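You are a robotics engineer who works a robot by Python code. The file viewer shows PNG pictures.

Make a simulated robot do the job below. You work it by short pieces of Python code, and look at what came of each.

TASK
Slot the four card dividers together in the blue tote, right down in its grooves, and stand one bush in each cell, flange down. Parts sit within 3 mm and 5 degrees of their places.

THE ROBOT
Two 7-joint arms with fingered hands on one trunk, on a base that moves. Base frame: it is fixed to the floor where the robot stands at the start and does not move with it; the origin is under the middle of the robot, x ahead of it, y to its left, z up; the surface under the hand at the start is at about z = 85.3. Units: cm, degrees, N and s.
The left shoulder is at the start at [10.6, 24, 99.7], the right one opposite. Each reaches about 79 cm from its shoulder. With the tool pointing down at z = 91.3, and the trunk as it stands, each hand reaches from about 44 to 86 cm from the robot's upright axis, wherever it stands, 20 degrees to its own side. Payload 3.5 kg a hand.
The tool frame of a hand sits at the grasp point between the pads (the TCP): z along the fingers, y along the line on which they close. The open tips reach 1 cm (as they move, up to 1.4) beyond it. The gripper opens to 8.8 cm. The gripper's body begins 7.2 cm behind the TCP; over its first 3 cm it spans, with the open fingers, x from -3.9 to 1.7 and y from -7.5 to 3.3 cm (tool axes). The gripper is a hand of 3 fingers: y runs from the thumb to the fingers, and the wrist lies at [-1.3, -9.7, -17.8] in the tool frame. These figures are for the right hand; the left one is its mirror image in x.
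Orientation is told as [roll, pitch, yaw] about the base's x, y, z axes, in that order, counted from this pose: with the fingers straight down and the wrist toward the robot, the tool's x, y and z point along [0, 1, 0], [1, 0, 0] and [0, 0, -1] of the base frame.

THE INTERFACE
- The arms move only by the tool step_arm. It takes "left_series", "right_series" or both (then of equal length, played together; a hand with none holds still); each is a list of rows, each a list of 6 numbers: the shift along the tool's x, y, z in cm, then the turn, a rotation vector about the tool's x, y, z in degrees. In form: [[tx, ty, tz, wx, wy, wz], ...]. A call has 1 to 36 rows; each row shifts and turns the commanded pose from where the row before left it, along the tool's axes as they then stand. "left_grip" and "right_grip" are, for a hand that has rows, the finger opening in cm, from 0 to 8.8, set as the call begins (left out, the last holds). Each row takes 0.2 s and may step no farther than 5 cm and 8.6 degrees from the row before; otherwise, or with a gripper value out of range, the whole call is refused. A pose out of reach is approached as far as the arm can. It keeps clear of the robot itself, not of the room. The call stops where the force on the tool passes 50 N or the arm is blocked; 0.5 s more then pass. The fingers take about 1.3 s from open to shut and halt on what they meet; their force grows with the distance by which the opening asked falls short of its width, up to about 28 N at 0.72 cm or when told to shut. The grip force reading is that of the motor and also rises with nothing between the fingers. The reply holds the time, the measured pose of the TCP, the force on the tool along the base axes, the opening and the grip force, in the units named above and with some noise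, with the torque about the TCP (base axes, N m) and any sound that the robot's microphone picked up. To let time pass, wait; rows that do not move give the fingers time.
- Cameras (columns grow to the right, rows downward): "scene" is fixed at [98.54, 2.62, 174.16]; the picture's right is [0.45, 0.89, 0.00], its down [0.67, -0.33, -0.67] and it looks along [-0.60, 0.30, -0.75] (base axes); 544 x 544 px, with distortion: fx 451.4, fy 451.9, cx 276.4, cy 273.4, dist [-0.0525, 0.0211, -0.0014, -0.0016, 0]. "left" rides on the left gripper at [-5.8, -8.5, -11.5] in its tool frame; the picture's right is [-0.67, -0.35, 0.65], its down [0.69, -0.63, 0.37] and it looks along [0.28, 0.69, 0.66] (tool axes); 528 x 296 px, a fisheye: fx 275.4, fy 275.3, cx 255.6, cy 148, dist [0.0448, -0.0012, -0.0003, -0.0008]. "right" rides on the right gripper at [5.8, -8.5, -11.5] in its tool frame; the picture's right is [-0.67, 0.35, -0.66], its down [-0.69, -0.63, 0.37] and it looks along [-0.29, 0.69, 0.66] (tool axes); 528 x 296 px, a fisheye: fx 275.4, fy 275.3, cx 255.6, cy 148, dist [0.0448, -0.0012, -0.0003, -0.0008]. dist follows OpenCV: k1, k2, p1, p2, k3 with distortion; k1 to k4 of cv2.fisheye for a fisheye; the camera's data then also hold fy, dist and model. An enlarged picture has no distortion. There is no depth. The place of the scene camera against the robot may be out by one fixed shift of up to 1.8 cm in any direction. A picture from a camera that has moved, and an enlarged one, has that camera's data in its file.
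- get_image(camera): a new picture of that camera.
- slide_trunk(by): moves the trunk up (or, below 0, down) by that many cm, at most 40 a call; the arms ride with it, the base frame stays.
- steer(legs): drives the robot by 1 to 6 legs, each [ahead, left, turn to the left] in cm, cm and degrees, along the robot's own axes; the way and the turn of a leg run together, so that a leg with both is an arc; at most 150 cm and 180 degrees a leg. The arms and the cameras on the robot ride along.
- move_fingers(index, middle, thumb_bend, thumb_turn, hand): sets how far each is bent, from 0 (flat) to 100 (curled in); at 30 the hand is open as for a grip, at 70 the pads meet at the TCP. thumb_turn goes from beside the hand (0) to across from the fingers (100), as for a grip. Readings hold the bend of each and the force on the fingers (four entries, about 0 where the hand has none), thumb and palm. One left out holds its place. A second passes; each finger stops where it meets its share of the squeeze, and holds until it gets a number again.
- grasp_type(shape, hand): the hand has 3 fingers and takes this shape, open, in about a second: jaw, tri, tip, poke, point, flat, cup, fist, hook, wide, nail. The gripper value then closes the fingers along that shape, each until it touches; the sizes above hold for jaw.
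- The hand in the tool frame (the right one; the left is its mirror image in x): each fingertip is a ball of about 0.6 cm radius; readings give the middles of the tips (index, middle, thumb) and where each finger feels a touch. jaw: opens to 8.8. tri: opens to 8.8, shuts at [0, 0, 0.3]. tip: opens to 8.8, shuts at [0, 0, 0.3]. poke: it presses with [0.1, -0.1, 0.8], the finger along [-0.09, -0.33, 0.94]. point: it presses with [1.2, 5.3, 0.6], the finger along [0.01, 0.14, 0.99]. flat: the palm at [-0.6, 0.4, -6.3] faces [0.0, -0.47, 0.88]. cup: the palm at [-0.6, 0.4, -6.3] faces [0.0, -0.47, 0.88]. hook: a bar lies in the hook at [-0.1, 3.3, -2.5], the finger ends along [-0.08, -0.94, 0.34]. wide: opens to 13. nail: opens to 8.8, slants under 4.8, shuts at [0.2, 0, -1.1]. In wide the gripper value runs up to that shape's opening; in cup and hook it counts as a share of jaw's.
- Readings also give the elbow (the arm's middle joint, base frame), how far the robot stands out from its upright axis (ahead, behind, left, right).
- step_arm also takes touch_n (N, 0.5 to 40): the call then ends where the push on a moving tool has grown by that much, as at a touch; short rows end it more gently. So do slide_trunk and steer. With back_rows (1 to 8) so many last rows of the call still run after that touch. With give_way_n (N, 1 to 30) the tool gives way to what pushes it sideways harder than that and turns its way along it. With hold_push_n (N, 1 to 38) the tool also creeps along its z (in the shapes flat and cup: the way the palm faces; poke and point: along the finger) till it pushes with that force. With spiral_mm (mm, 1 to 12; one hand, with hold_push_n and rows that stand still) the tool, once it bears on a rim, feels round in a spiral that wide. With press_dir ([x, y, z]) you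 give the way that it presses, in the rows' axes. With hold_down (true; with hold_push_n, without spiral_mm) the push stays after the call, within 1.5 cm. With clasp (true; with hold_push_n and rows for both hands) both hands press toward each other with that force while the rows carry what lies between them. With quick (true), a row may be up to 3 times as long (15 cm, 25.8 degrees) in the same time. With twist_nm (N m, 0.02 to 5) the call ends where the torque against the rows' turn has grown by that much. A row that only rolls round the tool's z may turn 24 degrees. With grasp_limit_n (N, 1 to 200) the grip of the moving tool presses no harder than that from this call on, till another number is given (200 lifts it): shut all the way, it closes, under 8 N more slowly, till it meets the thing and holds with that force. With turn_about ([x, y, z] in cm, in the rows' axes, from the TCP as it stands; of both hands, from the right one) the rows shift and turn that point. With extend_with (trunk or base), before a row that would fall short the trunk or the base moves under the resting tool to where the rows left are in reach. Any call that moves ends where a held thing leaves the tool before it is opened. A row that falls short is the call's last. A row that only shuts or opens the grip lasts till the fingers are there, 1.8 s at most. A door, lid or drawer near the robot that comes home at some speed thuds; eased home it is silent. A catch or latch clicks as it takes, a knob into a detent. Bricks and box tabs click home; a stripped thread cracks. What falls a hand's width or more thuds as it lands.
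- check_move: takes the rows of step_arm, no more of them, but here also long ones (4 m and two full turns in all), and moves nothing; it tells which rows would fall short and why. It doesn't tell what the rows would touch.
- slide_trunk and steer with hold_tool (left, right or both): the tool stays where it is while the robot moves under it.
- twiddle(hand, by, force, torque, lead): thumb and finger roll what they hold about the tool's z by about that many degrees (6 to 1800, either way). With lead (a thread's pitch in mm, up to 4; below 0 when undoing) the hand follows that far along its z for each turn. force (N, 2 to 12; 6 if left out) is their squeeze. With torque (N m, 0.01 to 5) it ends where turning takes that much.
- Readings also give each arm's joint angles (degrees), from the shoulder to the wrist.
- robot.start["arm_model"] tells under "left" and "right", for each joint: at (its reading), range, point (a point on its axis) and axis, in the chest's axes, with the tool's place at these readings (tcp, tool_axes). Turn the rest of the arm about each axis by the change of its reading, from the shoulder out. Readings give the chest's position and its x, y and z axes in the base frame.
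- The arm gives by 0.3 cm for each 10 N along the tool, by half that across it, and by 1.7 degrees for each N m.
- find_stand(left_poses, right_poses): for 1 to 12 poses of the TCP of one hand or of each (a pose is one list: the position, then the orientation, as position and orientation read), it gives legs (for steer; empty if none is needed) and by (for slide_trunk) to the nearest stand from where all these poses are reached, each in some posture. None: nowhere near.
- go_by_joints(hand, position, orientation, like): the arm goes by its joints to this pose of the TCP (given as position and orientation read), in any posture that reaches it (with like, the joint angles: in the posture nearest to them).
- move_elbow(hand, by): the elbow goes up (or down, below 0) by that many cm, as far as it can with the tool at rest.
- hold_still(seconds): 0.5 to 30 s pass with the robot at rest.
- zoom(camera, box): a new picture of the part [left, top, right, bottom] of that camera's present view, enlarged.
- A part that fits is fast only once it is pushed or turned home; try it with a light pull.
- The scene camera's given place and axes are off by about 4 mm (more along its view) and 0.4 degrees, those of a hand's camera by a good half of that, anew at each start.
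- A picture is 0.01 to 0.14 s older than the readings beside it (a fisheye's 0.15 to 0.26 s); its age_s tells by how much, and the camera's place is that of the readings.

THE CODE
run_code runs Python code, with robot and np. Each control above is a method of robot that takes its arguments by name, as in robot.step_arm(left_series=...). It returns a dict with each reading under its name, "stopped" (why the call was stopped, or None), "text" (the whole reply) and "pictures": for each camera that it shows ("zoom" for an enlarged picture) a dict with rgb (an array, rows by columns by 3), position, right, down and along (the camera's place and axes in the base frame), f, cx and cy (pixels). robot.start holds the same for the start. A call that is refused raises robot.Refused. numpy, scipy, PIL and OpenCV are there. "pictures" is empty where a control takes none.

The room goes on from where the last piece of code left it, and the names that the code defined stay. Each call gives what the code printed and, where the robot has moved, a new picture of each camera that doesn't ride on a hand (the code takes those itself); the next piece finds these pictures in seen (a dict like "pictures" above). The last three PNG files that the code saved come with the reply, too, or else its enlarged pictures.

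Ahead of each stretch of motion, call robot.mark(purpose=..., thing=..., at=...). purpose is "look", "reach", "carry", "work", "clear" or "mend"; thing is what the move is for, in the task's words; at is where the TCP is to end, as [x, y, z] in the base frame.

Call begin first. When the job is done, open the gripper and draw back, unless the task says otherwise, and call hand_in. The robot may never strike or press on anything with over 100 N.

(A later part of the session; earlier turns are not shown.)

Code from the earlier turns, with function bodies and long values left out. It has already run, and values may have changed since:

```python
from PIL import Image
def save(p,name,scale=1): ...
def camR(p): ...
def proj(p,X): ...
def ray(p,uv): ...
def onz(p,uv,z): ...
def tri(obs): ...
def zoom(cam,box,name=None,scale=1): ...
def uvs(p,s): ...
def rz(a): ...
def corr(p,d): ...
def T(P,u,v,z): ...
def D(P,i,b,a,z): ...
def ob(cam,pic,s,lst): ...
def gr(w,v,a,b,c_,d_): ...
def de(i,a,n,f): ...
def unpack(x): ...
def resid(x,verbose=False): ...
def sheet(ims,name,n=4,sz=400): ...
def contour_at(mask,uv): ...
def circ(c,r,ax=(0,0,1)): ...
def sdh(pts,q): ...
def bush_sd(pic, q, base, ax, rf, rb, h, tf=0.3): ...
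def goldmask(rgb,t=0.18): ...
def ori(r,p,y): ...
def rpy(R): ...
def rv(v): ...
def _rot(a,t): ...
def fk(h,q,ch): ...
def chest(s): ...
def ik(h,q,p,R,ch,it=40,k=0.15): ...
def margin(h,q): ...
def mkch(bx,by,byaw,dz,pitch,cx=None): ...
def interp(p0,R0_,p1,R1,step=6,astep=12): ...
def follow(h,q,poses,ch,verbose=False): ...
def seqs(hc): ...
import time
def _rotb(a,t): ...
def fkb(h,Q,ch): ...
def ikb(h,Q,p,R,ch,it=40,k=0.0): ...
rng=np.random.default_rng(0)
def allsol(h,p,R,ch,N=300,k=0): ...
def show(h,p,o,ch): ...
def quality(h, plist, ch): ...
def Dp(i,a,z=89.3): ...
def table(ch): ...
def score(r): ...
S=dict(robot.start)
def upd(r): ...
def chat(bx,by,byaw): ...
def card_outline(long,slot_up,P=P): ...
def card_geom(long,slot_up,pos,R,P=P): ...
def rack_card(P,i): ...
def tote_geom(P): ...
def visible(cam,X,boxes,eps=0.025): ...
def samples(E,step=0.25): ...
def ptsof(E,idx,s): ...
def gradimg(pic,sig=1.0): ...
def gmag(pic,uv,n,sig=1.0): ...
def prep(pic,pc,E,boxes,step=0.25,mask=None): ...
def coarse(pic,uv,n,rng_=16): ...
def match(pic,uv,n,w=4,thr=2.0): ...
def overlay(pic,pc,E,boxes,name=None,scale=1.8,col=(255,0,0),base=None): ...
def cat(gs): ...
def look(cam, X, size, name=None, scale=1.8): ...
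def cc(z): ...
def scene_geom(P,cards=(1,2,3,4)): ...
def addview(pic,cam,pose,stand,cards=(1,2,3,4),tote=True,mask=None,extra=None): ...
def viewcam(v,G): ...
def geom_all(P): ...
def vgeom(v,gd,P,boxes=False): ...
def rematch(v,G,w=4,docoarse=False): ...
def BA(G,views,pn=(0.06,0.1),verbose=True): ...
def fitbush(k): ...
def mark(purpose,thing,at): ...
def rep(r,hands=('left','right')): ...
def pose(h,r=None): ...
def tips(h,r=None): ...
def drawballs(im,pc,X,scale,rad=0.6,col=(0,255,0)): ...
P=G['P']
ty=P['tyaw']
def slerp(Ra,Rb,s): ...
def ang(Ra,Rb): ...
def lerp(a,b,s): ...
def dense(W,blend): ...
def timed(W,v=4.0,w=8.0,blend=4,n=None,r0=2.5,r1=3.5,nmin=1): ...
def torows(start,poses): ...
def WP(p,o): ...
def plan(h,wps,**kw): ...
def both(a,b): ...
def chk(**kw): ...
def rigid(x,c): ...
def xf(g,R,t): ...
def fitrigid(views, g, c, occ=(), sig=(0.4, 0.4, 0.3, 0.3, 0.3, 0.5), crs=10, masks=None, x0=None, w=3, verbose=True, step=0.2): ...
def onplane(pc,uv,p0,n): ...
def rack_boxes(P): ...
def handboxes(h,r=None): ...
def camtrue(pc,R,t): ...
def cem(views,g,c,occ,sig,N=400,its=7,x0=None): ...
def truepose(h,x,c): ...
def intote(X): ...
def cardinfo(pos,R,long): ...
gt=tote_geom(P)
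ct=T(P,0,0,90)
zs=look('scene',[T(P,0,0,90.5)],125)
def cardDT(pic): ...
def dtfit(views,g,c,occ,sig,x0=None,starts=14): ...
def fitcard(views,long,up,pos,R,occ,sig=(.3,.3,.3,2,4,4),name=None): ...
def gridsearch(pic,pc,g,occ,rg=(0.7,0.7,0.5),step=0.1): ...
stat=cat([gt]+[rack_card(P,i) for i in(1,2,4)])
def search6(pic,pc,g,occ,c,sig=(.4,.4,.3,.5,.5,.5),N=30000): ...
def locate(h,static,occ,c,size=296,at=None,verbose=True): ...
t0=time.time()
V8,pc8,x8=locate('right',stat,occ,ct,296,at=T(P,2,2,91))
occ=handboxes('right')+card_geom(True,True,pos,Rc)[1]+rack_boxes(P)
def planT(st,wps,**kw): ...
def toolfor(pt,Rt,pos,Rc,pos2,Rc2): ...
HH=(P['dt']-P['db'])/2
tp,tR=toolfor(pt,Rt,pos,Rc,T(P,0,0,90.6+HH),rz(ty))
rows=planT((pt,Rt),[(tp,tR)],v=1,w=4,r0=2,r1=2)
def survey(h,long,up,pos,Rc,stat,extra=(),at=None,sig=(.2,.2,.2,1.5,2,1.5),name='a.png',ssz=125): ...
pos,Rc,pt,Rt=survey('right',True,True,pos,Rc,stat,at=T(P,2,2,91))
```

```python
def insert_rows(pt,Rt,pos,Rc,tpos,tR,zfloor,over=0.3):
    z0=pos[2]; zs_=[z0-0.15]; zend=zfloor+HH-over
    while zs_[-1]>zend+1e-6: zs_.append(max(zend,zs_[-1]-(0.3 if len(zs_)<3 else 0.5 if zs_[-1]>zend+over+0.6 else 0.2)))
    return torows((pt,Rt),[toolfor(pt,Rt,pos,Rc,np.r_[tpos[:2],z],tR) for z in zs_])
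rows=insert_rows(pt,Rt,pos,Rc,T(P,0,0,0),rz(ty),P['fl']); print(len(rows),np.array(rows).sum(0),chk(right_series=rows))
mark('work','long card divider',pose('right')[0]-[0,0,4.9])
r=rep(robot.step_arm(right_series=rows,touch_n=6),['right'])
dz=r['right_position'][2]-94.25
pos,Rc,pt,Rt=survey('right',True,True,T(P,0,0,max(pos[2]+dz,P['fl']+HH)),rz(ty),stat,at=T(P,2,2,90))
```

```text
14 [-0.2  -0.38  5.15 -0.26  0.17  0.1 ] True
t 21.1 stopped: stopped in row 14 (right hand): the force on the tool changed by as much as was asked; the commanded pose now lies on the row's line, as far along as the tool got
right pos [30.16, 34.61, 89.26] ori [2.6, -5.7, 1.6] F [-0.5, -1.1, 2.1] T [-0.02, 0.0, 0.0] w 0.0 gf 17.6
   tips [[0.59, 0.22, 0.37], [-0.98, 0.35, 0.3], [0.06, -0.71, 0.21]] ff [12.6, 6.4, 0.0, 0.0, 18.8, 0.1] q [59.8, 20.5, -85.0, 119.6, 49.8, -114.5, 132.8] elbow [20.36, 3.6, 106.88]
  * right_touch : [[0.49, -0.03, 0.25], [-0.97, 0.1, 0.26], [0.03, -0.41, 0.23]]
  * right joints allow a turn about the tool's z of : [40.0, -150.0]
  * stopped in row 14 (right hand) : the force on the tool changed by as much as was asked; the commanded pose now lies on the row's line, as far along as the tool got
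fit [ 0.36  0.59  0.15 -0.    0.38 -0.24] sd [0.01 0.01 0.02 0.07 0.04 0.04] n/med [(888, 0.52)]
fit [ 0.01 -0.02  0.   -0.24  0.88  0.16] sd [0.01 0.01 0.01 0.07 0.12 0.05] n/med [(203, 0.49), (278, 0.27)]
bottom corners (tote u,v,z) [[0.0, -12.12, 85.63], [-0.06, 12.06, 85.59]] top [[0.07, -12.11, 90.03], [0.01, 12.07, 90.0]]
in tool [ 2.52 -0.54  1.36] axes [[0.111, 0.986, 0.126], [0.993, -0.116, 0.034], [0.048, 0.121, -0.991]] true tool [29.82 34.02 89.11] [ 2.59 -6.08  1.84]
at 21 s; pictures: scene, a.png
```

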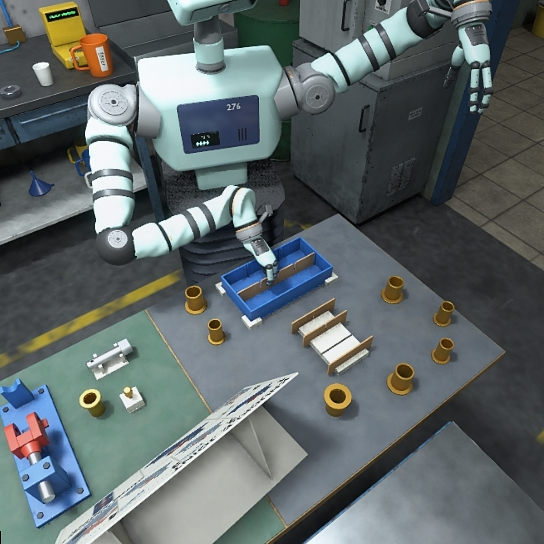

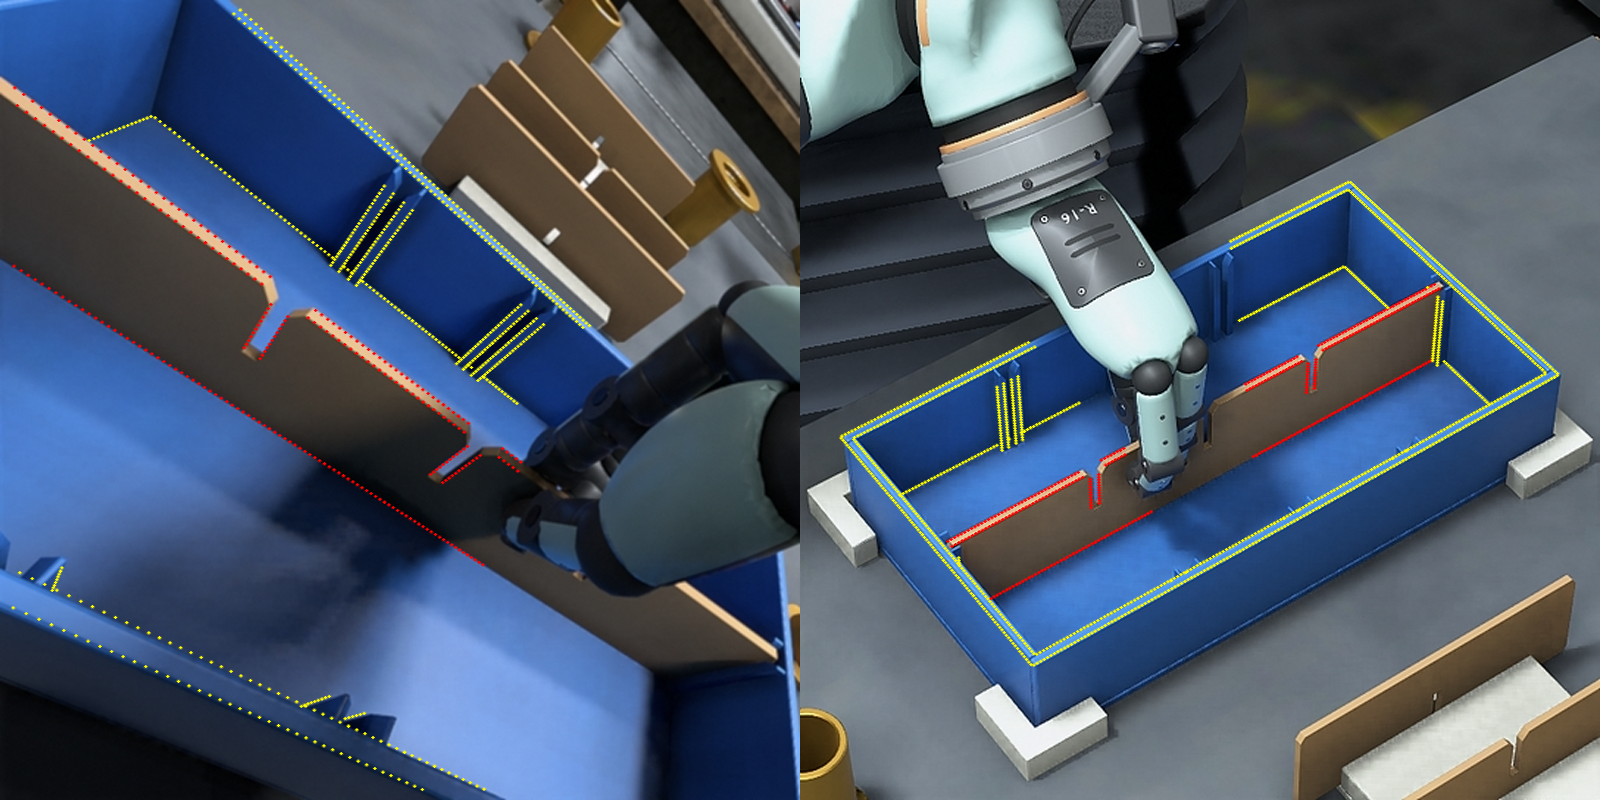

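```python
LONG=card_geom(True,True,T(P,-0.02,-0.02,P['fl']+HH),rz(ty))
def chain(h,wps,start=None):
    st=start or pose(h); return torows(st,[WP(*w) for w in wps])
wl=[([52,58,106],(0,0,ty)),(D(P,4,0,2.5,97),(0,0,ty)),(D(P,4,0,2.5,89.3),(0,0,ty)),(D(P,4,0,2.5,97),(0,0,ty)),(T(P,2.5,-5.3,96),(0,0,ty-84)),(T(P,2.5,-5.3,89.3),(0,0,ty-84))]
print(robot.check_move(left_series=chain('left',wl[:4]))['text'])
q,_=follow('left',S['left_joint angles'],[(str(i),p,o) for i,(p,o) in enumerate(wl)],chest(S),True)
def follow0(h,q,wps,ch,k=0.0):
    p,R,_,_=fk(h,q,ch)
    for p1,o in wps:
        p1,R1=WP(p1,o); wm=999; ez=999; we=0
        for pp,RR in interp(p,R,p1,R1,3,6): q,e,a=ik(h,q,pp,RR,ch,it=6,k=k); wm=min(wm,margin(h,q)); pts=fk(h,q,ch)[2]; ez=min(ez,pts[3,2]); we=max(we,e)
        p,R=p1,R1; print(p1,'err',round(we,2),'margin',round(wm),'elbow',pts[3].round(0),'minz',round(ez),'q',q.round(0))
    return q
follow0('left',S['left_joint angles'],wl,chest(S));
```

```text
left hand would fall short: row 2, 3, 4 (row 2: joint 1, 2 at its end (1 is at the shoulder); short by 13.1 cm and 0.0 degrees; another posture of the arm reaches the last pose; with extend_with the robot looks for a place from which the rows are in reach)
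left fingertips at the last pose, as now bent (base frame): [[61.8, 43.5, 96.9], [61.7, 44.9, 96.8], [52.0, 42.6, 97.0]]
0          err  0.00 margin   2.0 elbow [ 24.04  73.54 139.53] q [-48. 145.  37. 108.  86. -48. 102.]
1          err 25.65 margin   0.0 elbow [ 26.98  72.94 135.36] q [-66. 147.  56.  92.  79. -55. 120.]
2          err 34.26 margin   0.0 elbow [ 26.98  73.18 135.09] q [-66. 147.  49.  92.  65. -48. 136.]
3          err 29.74 margin   0.0 elbow [ 26.98  72.94 135.36] q [-66. 147.  56.  92.  79. -55. 120.]
4          err 22.43 margin   0.0 elbow [ 26.98  72.87 135.46] q [-66. 147.  59. 123.  44. -21.  76.]
5          err 28.48 margin   0.0 elbow [ 26.99  72.99 135.3 ] q [-66. 147.  55. 122.  15. -24. 102.]
[ 52.  58. 106.] err 0.65 margin 0 elbow [ 24.  73. 141.] minz 137 q [-44. 147.  30. 108.  87. -43. 102.]
[56.98 43.22 97.  ] err 18.26 margin 0 elbow [ 27.  73. 135.] minz 135 q [-66. 147.  57.  92.  79. -55. 120.]
[56.98 43.22 89.3 ] err 24.44 margin 0 elbow [ 27.  73. 135.] minz 135 q [-66. 147.  50.  92.  65. -49. 135.]
[56.98 43.22 97.  ] err 22.17 margin 0 elbow [ 27.  73. 135.] minz 135 q [-66. 147.  57.  92.  79. -55. 120.]
[32.56 31.73 96.  ] err 17.0 margin 0 elbow [ 27.  73. 136.] minz 135 q [-66. 147.  60. 123.  47. -22.  73.]
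[32.56 31.73 89.3 ] err 20.2 margin 0 elbow [ 27.  73. 135.] minz 135 q [-66. 147.  57. 122.  20. -25.  96.]
at 21 s; pictures: scene
```

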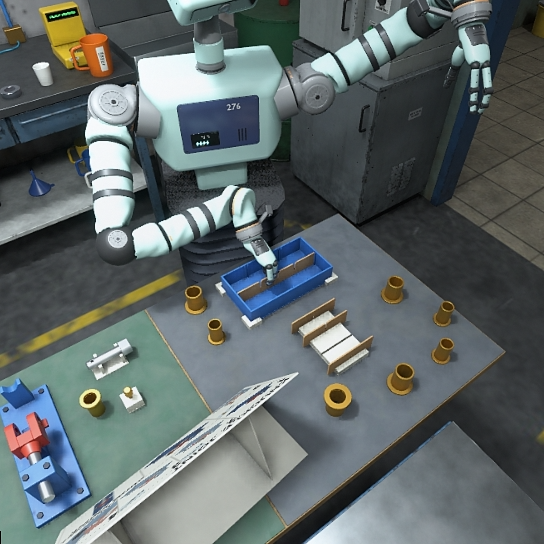

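```python
p,R=pose('right'); c1=D(P,1,0,-2.45,89.2); tgt=D(P,1,0.2,-2.45,89.25)+[0.2,0.5,0.15]
rows=[[0.]*6]+plan('right',[(p+[0,0,5],R),(tgt+[0,0,5],(0,0,ty)),(tgt,(0,0,ty))],blend=3,v=3.5,r0=3,r1=4); print(len(rows),chk(right_series=rows))
mark('reach','short card divider',tgt)
r=rep(robot.step_arm(right_series=rows,right_grip=1.8),['right'])
stat=cat([rack_card(P,i) for i in(1,2,4)])
V,pc,x=locate('right',stat,rack_boxes(P)+handboxes('right'),c1,260,at=D(P,1,2,1,88.5))
im=overlay(V,pc,stat[0],list(stat[1])+rack_boxes(P)+handboxes('right')); drawballs(im,cc(V),tips('right'),1.8,0.5); Image.fromarray(im).save('a.png')
pt,Rt=truepose('right',x,c1); print('card point in tool',(c1-pt)@Rt,rpy(Rt))
```

```text
12 True
t 24.7 stopped: None
right pos [44.93, 37.09, 89.4] ori [0.5, 0.1, 8.4] F [-0.2, 0.4, 0.1] T [0.0, -0.03, 0.0] w 1.84 gf 0.0
   tips [[0.45, 1.45, 0.29], [-1.03, 1.48, 0.29], [-0.03, -1.65, 0.23]] ff [0.1, 0.0, 0.0, 0.0, 0.1, 0.0] q [70.0, 13.2, -75.9, 84.4, 55.2, -82.7, 95.0] elbow [23.73, 8.18, 111.04]
  * right joints allow a turn about the tool's z of : [70.0, -110.0]
fit [ 0.27  0.39 -0.03  0.15  0.04 -0.04] sd [0.02 0.01 0.02 0.12 0.07 0.07] n/med [(347, 0.25)]
card point in tool [-0.3  -0.17  0.23] [0.35 0.08 8.44]
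at 25 s; pictures: scene, a.png
```

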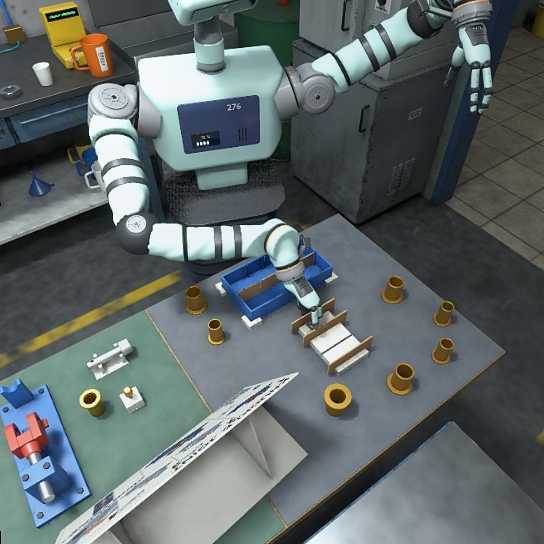

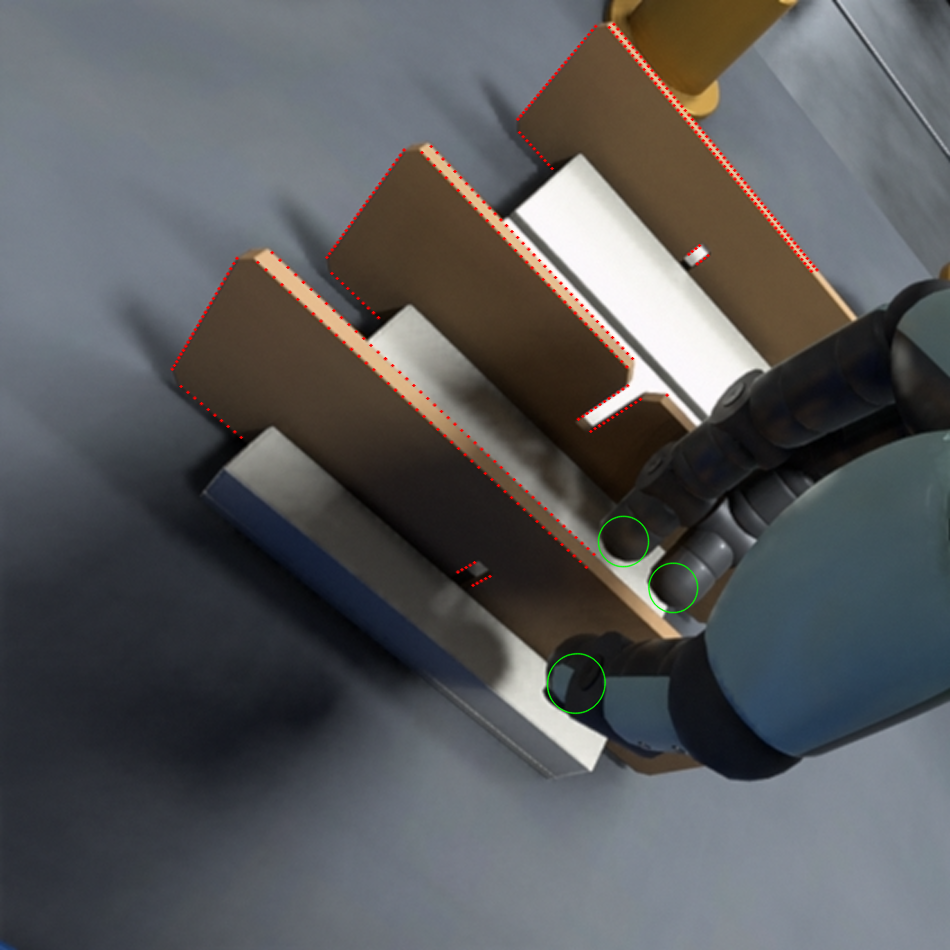

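```python
def orth(M): u,s,vt=np.linalg.svd(M); return u@vt
RIN={'right':orth(np.array([[0.105,0.989,0.103],[0.993,-0.109,0.037],[0.048,0.098,-0.994]]).T)}
def toolat(pin,Rin,pos,Rc): Rt=Rc@Rin.T; return pos-Rt@np.array(pin),Rt
mark('reach','short card divider',pose('right')[0])
r=rep(robot.step_arm(right_series=[[0,0,0.1,0,0,0]]+[[0.]*6]*3,right_grip=0),['right'])
p,R=pose('right'); pos,Rc=T(P,0,P['p'],91.0+HH),rz(ty+90)
tp,tR=toolat([2.1,-0.4,1.53],RIN['right'],pos,Rc); tp=tp+[0.3,0.4,0.15]
wps=[(p+[0,0,7.0],R),(tp+[0,0,1.5],tR),(tp,tR)]
follow0('right',S['right_joint angles'],wps,chest(S))
rows=plan('right',wps,blend=[2.0,1.0],v=3.5,r0=4); print(len(rows),chk(right_series=rows))
```

```text
t 26.0 stopped: None
right pos [44.92, 37.04, 89.26] ori [0.5, 0.1, 8.4] F [-0.2, -1.1, 0.3] T [0.0, 0.0, 0.04] w 0.0 gf 18.6
   tips [[0.5, 0.27, 0.28], [-1.07, 0.36, 0.31], [0.06, -0.73, 0.14]] ff [7.2, 3.6, 0.1, 0.0, 10.6, 0.0] q [69.9, 13.2, -75.9, 84.1, 55.0, -82.3, 94.8] elbow [24.04, 7.93, 110.6]
  * left_mean force : [-0.09, -0.11, -0.06]
  * right_mean force : [0.07, -0.08, -0.08]
  * right_touch : [[0.46, 0.0, 0.36], [-0.9, -0.02, 0.32], [0.0, -0.31, 0.16]]
  * right joints allow a turn about the tool's z of : [70.0, -110.0]
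[44.92 37.04 96.26] err 0.0 margin 37 elbow [ 25.   8. 114.] minz 112 q [ 76.  16. -71.  89.  65. -91.  96.]
[31.01 42.59 96.31] err 0.0 margin 40 elbow [ 24.   4. 113.] minz 113 q [ 72.  21. -71.  98. 104. -60.  -5.]
[31.01 42.59 94.81] err 0.0 margin 44 elbow [ 24.   4. 112.] minz 112 q [ 70.  21. -72.  97. 102. -60.  -7.]
17 True
at 26 s; pictures: scene
```

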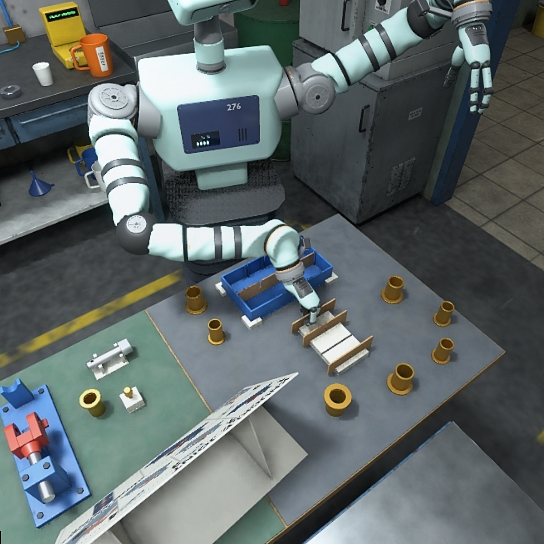

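```python
mark('carry','short card divider',tp-[0,0,5.4])
r=rep(robot.step_arm(right_series=rows),['right'])
INTOTE=[LONG]
stat=cat([gt]+INTOTE)
pos,Rc,pt,Rt=survey('right',False,False,pos,Rc,stat,at=T(P,-2,5,89),sig=(.4,.4,.3,3,3,3),ssz=90)
```

```text
t 29.8 stopped: None
right pos [30.89, 42.46, 94.65] ori [2.9, -5.4, 92.2] F [0.6, -0.4, -0.1] T [-0.01, 0.0, 0.0] w 0.0 gf 17.7
   tips [[0.5, 0.24, 0.44], [-0.85, 0.35, 0.31], [0.12, -0.61, 0.18]] ff [11.8, 5.4, 0.0, 0.0, 17.3, 0.0] q [69.4, 20.5, -71.2, 97.2, 101.6, -61.2, -5.8] elbow [23.31, 4.3, 111.52]
  * right_touch : [[0.43, 0.01, 0.28], [-0.8, 0.03, 0.24], [0.14, -0.35, 0.27]]
  * right joints allow a turn about the tool's z of : [110.0, -230.0]
fit [ 0.17  0.37  0.01  0.01 -0.08  0.01] sd [0.   0.01 0.01 0.12 0.09 0.04] n/med [(744, 0.25)]
fit [ 0.05  0.03  0.52 -6.15  0.49 -6.82] sd [0.01 0.02 0.03 0.22 0.3  0.23] n/med [(138, 0.24), (75, 0.31)]
bottom corners (tote u,v,z) [[6.39, 4.29, 91.47], [-6.4, 5.88, 91.62]] top [[6.5, 4.75, 95.85], [-6.29, 6.34, 96.0]]
in tool [ 2.09 -0.22  1.  ] axes [[-0.024, 0.98, 0.198], [0.999, 0.016, 0.042], [0.038, 0.199, -0.979]] true tool [30.72 42.09 94.64] [ 2.98 -5.4  92.18]
at 30 s; pictures: scene, a.png
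```

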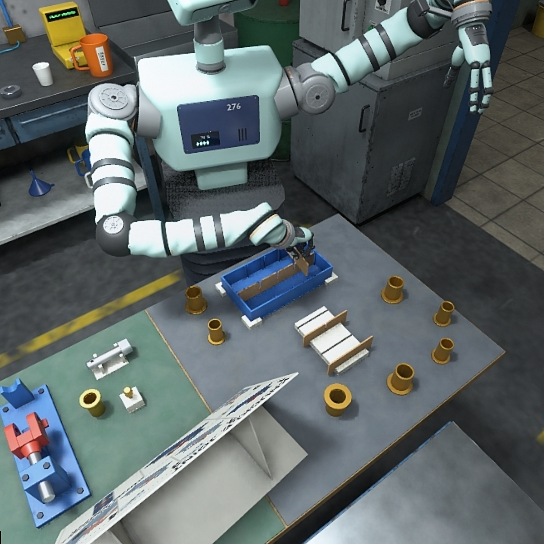

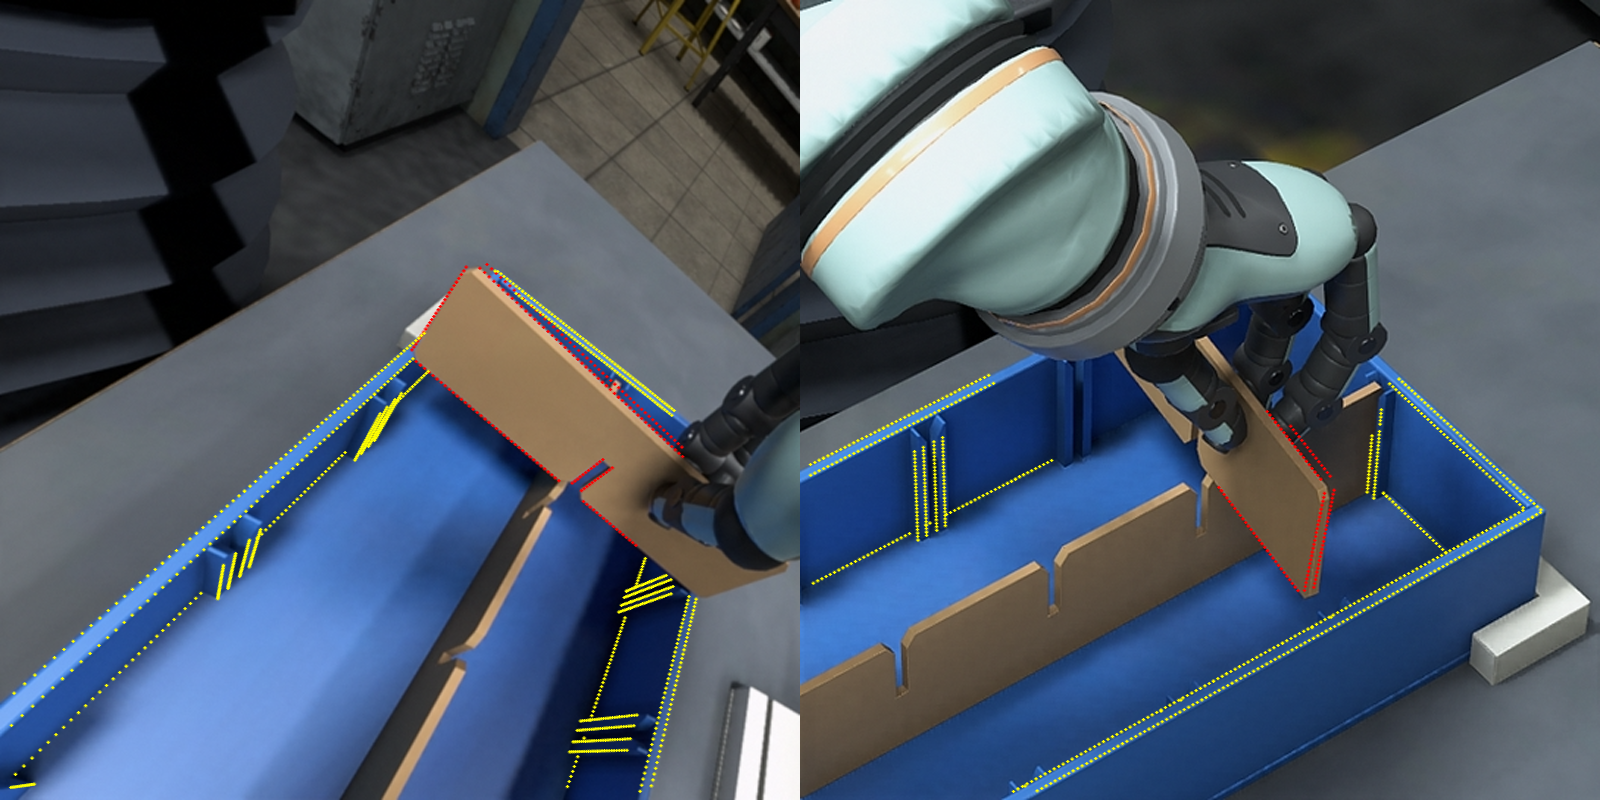

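```python
from scipy.ndimage import gaussian_filter1d
def search6m(views,g,occ,c,sig,N=30000,cap=5,prior=0.005):
    sig=np.array(sig,float); Js=[]; Ps=[]; o=np.arange(-60,60.1,0.5)
    for pic,pc in views:
        idx,s,uv,n=prep(pic,pc,g[0],list(g[1])+list(occ),0.25); X=ptsof(g[0],idx,s)
        if len(X)<5: continue
        k=max(1,len(X)//200); X,uv,n=X[::k],uv[::k],n[::k]
        def pj(x): R,t=rigid(x,c); return proj(pc,X@R.T+t)
        Js.append(np.stack([((pj(0.05*e)-pj(-0.05*e))*n).sum(1)/0.1 for e in np.eye(6)],1))
        Ps.append(np.minimum(gmag(pic,uv[:,None]+o[None,:,None]*n[:,None],np.broadcast_to(n[:,None],(len(uv),len(o),2)),1.2),cap))
    Jn=np.concatenate(Js).astype(np.float32); raw_=np.concatenate(Ps); ar=np.arange(len(Jn))[None]
    pop=(rng.normal(size=(N,6))*sig).astype(np.float32)
    for it,bl in enumerate([2.5,2,1.5,1.2,1,0.7,0.5,0.5,0.5,0.5]):
        prof=gaussian_filter1d(raw_,bl*2,axis=1); j=np.clip(np.round((pop@Jn.T+60)*2).astype(np.int32),0,len(o)-1); sc=prof[ar,j].mean(1)-prior*((pop/sig)**2).sum(1)
        el=pop[np.argsort(-sc)[:max(40,400//(it+1))]]
        if it==9: return el[0].astype(float)
        a=el[rng.integers(len(el),size=6000)]; pop=np.r_[el,a+0.5*(el[rng.integers(len(el),size=6000)]-el[rng.integers(len(el),size=6000)])+rng.normal(size=(6000,6))*sig*0.03].astype(np.float32)
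def fitcard(views,long,up,pos,R,occ,sig=(.3,.3,.3,2,4,4),name=None,usedt=True):
    pos=np.array(pos,float)
    def step(x):
        nonlocal pos,R; Rr,t=rigid(x,pos); pos,R=Rr@pos+t,Rr@R
    if usedt: step(dtfit(views,card_geom(long,up,pos,R),pos,occ,sig))
    for sg in([.25,.25,.25,3,3,3],[.12,.12,.12,2,2,2]): step(search6m(views,card_geom(long,up,pos,R),occ,pos,np.minimum(sg,np.array(sig)*1.5)))
    step(fitrigid(views,card_geom(long,up,pos,R),pos,occ,sig=np.array(sig)*3,crs=0,w=2))
    g2=card_geom(long,up,pos,R)
    if name:
        ims=[]
        for pic,pc in views:
            sc=800/pic['rgb'].shape[0]; im=overlay(pic,pc,g2[0],list(g2[1])+list(occ),scale=sc); overlay(pic,pc,gt[0],list(g2[1])+list(occ)+list(gt[1]),scale=sc,col=(255,255,0),base=im); ims.append(im)
        Image.fromarray(np.concatenate(ims,1)).save(name)
    return pos,R
def survey(h,long,up,pos,Rc,stat,extra=(),at=None,sig=(.2,.2,.2,1.5,2,1.5),name='a.png',ssz=80,usedt=True):
    occ=handboxes(h)+card_geom(long,up,pos,Rc)[1]+rack_boxes(P)+list(extra)
    V,pc,x=locate(h,stat,occ,ct,296,at=at); zs=look('scene',[pos],125 if long else ssz)
    V2=look(h,[pos],296 if long else 220); pc2=camtrue(cc(V2),*rigid(x,ct))
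    pos,Rc=fitcard([(V2,pc2),(zs,cc(zs))],long,up,pos,Rc,handboxes(h)+list(stat[1])+list(extra),sig=sig,name=name,usedt=usedt)
    cardinfo(pos,Rc,long); pt,Rt=truepose(h,x,ct); print('in tool',(pos-pt)@Rt,'axes',(Rt.T@Rc).T.round(3).tolist(),'true tool',pt,rpy(Rt))
    return pos,Rc,pt,Rt
pos,Rc,pt,Rt=survey('right',False,False,pos,Rc,stat,at=T(P,-2,5,89),sig=(.4,.4,.3,3,3,3),usedt=False)
```

```text
fit [ 0.17  0.37  0.01 -0.01 -0.07  0.02] sd [0.   0.01 0.01 0.11 0.09 0.04] n/med [(758, 0.25)]
fit [-0.02 -0.03  0.04 -0.47  0.37  0.31] sd [0.01 0.02 0.02 0.15 0.18 0.13] n/med [(152, 0.27), (86, 0.26)]
bottom corners (tote u,v,z) [[6.41, 4.41, 91.25], [-6.38, 5.98, 91.51]] top [[6.52, 4.57, 95.65], [-6.27, 6.13, 95.91]]
in tool [ 2.06 -0.27  1.15] axes [[-0.02, 0.991, 0.131], [0.999, 0.015, 0.033], [0.031, 0.132, -0.991]] true tool [30.72 42.09 94.64] [ 2.97 -5.41 92.17]
at 30 s; pictures: a.png
```

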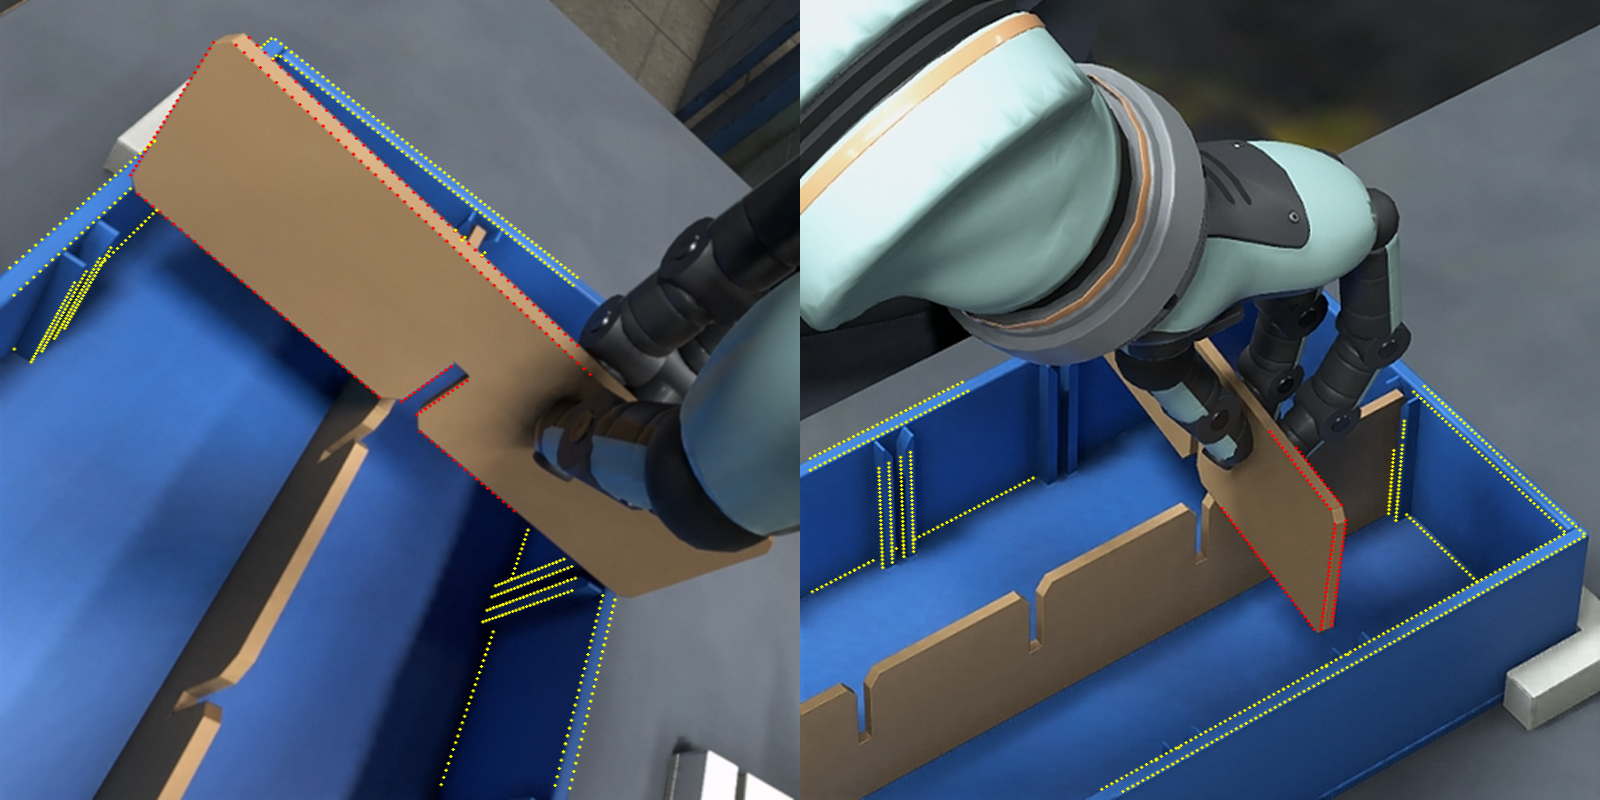

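```python
def align(h,pos,Rc,pt,Rt,tpos,tR,thing):
    tp,tRt=toolfor(pt,Rt,pos,Rc,tpos,tR); rows=planT((pt,Rt),[(tp,tRt)],v=1,w=4,r0=2,r1=2); assert chk(**{h+'_series':rows})
    mark('carry',thing,tp-[0,0,5]); return rep(robot.step_arm(**{h+'_series':rows}),[h])
tpos,tR=T(P,0,P['p'],90.6+HH),rz(ty+90)
align('right',pos,Rc,pt,Rt,tpos,tR,'short card divider')
pos,Rc,pt,Rt=survey('right',False,False,tpos,tR,stat,at=T(P,-2,5,89),usedt=False)
```

```text
t 30.9 stopped: None
right pos [30.93, 42.75, 94.04] ori [1.7, -7.3, 99.2] F [-0.1, 0.2, 0.6] T [0.0, 0.01, 0.0] w 0.0 gf 17.7
   tips [[0.5, 0.24, 0.44], [-0.85, 0.35, 0.31], [0.12, -0.61, 0.18]] ff [11.8, 5.5, 0.0, 0.0, 17.3, 0.1] q [67.4, 19.0, -69.8, 93.8, 107.3, -63.2, -17.5] elbow [23.07, 4.83, 110.56]
  * right_touch : [[0.56, -0.06, 0.3], [-0.8, 0.01, 0.22], [0.18, -0.26, 0.24]]
  * right joints allow a turn about the tool's z of : [120.0, -220.0]
fit [ 0.35  0.48  0.06  0.29 -0.27  0.96] sd [0.   0.01 0.01 0.11 0.09 0.04] n/med [(744, 0.26)]
fit [-0.03 -0.01  0.03  0.41 -0.35 -0.45] sd [0.01 0.02 0.02 0.17 0.23 0.17] n/med [(135, 0.5), (87, 0.29)]
bottom corners (tote u,v,z) [[6.37, 5.49, 90.39], [-6.52, 5.33, 90.67]] top [[6.46, 5.49, 94.79], [-6.42, 5.33, 95.07]]
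in tool [ 2.17 -0.14  1.28] axes [[0.011, 0.992, 0.122], [1.0, -0.013, 0.012], [0.013, 0.122, -0.992]] true tool [30.7  42.27 93.95] [ 2.01 -7.06 98.2 ]
at 31 s; pictures: scene, a.png
```

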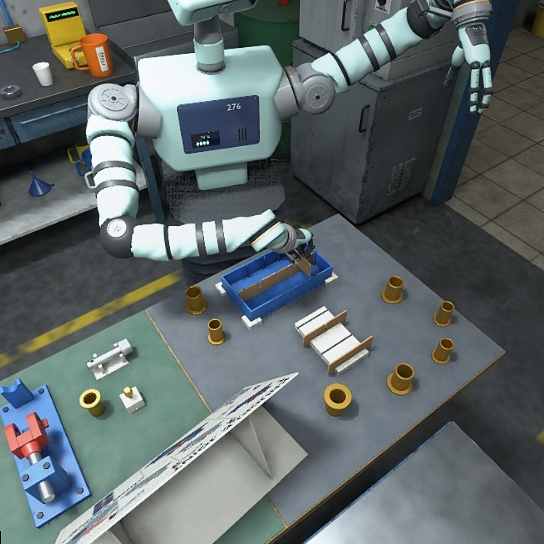

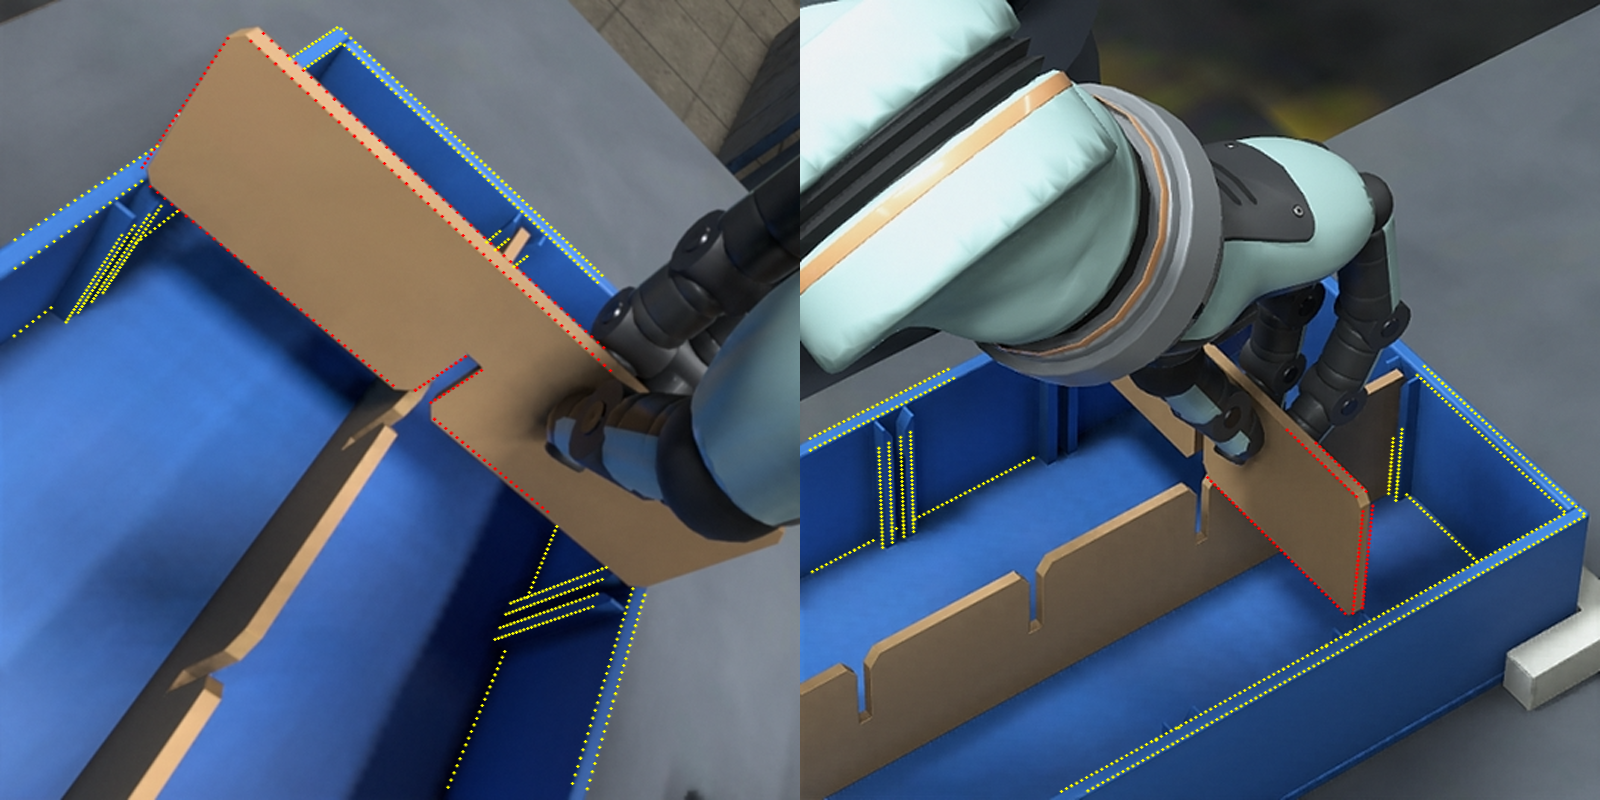

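```python
z=robot.get_image(camera='right'); print({k:v for k,v in z.items() if k not in('pictures',)}, z['pictures']['right']['age_s'])
pos,Rc,pt,Rt=survey('right',False,False,tpos,tR,stat,at=T(P,-2,5,89),usedt=False)
```

```text
{'stopped': None, 'text': 'taken', 'taken': ''} 0.233
fit [ 0.35  0.48  0.06  0.28 -0.27  0.97] sd [0.   0.01 0.01 0.11 0.08 0.04] n/med [(751, 0.25)]
fit [-0.03 -0.02  0.05  0.34 -0.33 -0.49] sd [0.01 0.02 0.02 0.17 0.24 0.18] n/med [(136, 0.54), (87, 0.26)]
bottom corners (tote u,v,z) [[6.36, 5.49, 90.38], [-6.52, 5.32, 90.67]] top [[6.46, 5.49, 94.79], [-6.42, 5.32, 95.08]]
in tool [ 2.17 -0.14  1.28] axes [[0.012, 0.992, 0.123], [1.0, -0.014, 0.011], [0.012, 0.123, -0.992]] true tool [30.7  42.27 93.95] [ 2.01 -7.06 98.19]
at 31 s; pictures: a.png
```

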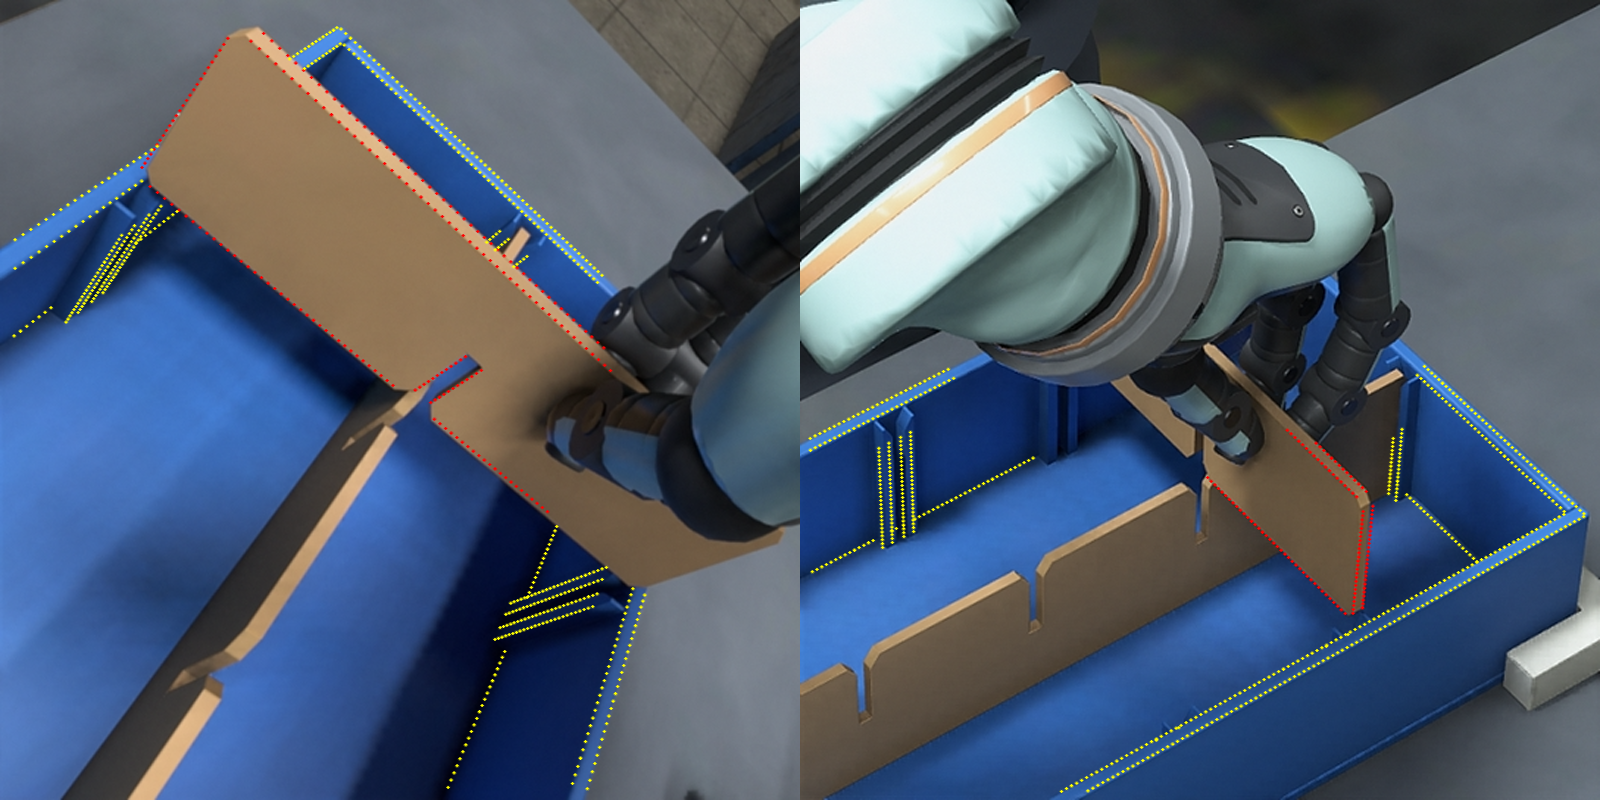

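```python
r=rep(robot.hold_still(seconds=0.5),['right'])
pos,Rc,pt,Rt=survey('right',False,False,tpos,tR,stat,at=T(P,-2,5,89),usedt=False)
```

```text
t 31.4 stopped: None
right pos [30.94, 42.76, 94.05] ori [1.7, -7.3, 99.2] F [0.9, 0.4, 0.1] T [0.01, -0.01, 0.0] w 0.0 gf 18.0
   tips [[0.5, 0.24, 0.44], [-0.85, 0.35, 0.31], [0.12, -0.61, 0.18]] ff [11.7, 5.3, 0.0, 0.1, 17.3, 0.1] q [67.4, 19.0, -69.8, 93.8, 107.3, -63.2, -17.5] elbow [23.07, 4.83, 110.56]
  * left_mean force : [0.26, -0.15, -0.09]
  * right_mean force : [0.39, 0.25, -0.25]
  * right_touch : [[0.51, 0.01, 0.39], [-0.85, 0.02, 0.16], [0.12, -0.38, 0.27]]
fit [ 0.27  0.45  0.21 -0.03 -0.15  0.16] sd [0.   0.01 0.01 0.1  0.09 0.04] n/med [(745, 0.25)]
fit [-0.03  0.01 -0.04 -0.68 -1.37 -1.33] sd [0.01 0.02 0.02 0.17 0.21 0.14] n/med [(166, 0.48), (59, 1.02)]
bottom corners (tote u,v,z) [[6.4, 5.44, 90.32], [-6.49, 5.41, 90.31]] top [[6.4, 5.51, 94.72], [-6.49, 5.48, 94.72]]
in tool [ 2.2  -0.11  1.39] axes [[-0.013, 0.989, 0.144], [0.999, 0.009, 0.033], [0.032, 0.144, -0.989]] true tool [30.7  42.3  93.84] [ 1.85 -7.36 99.02]
at 31 s; pictures: scene, a.png
```

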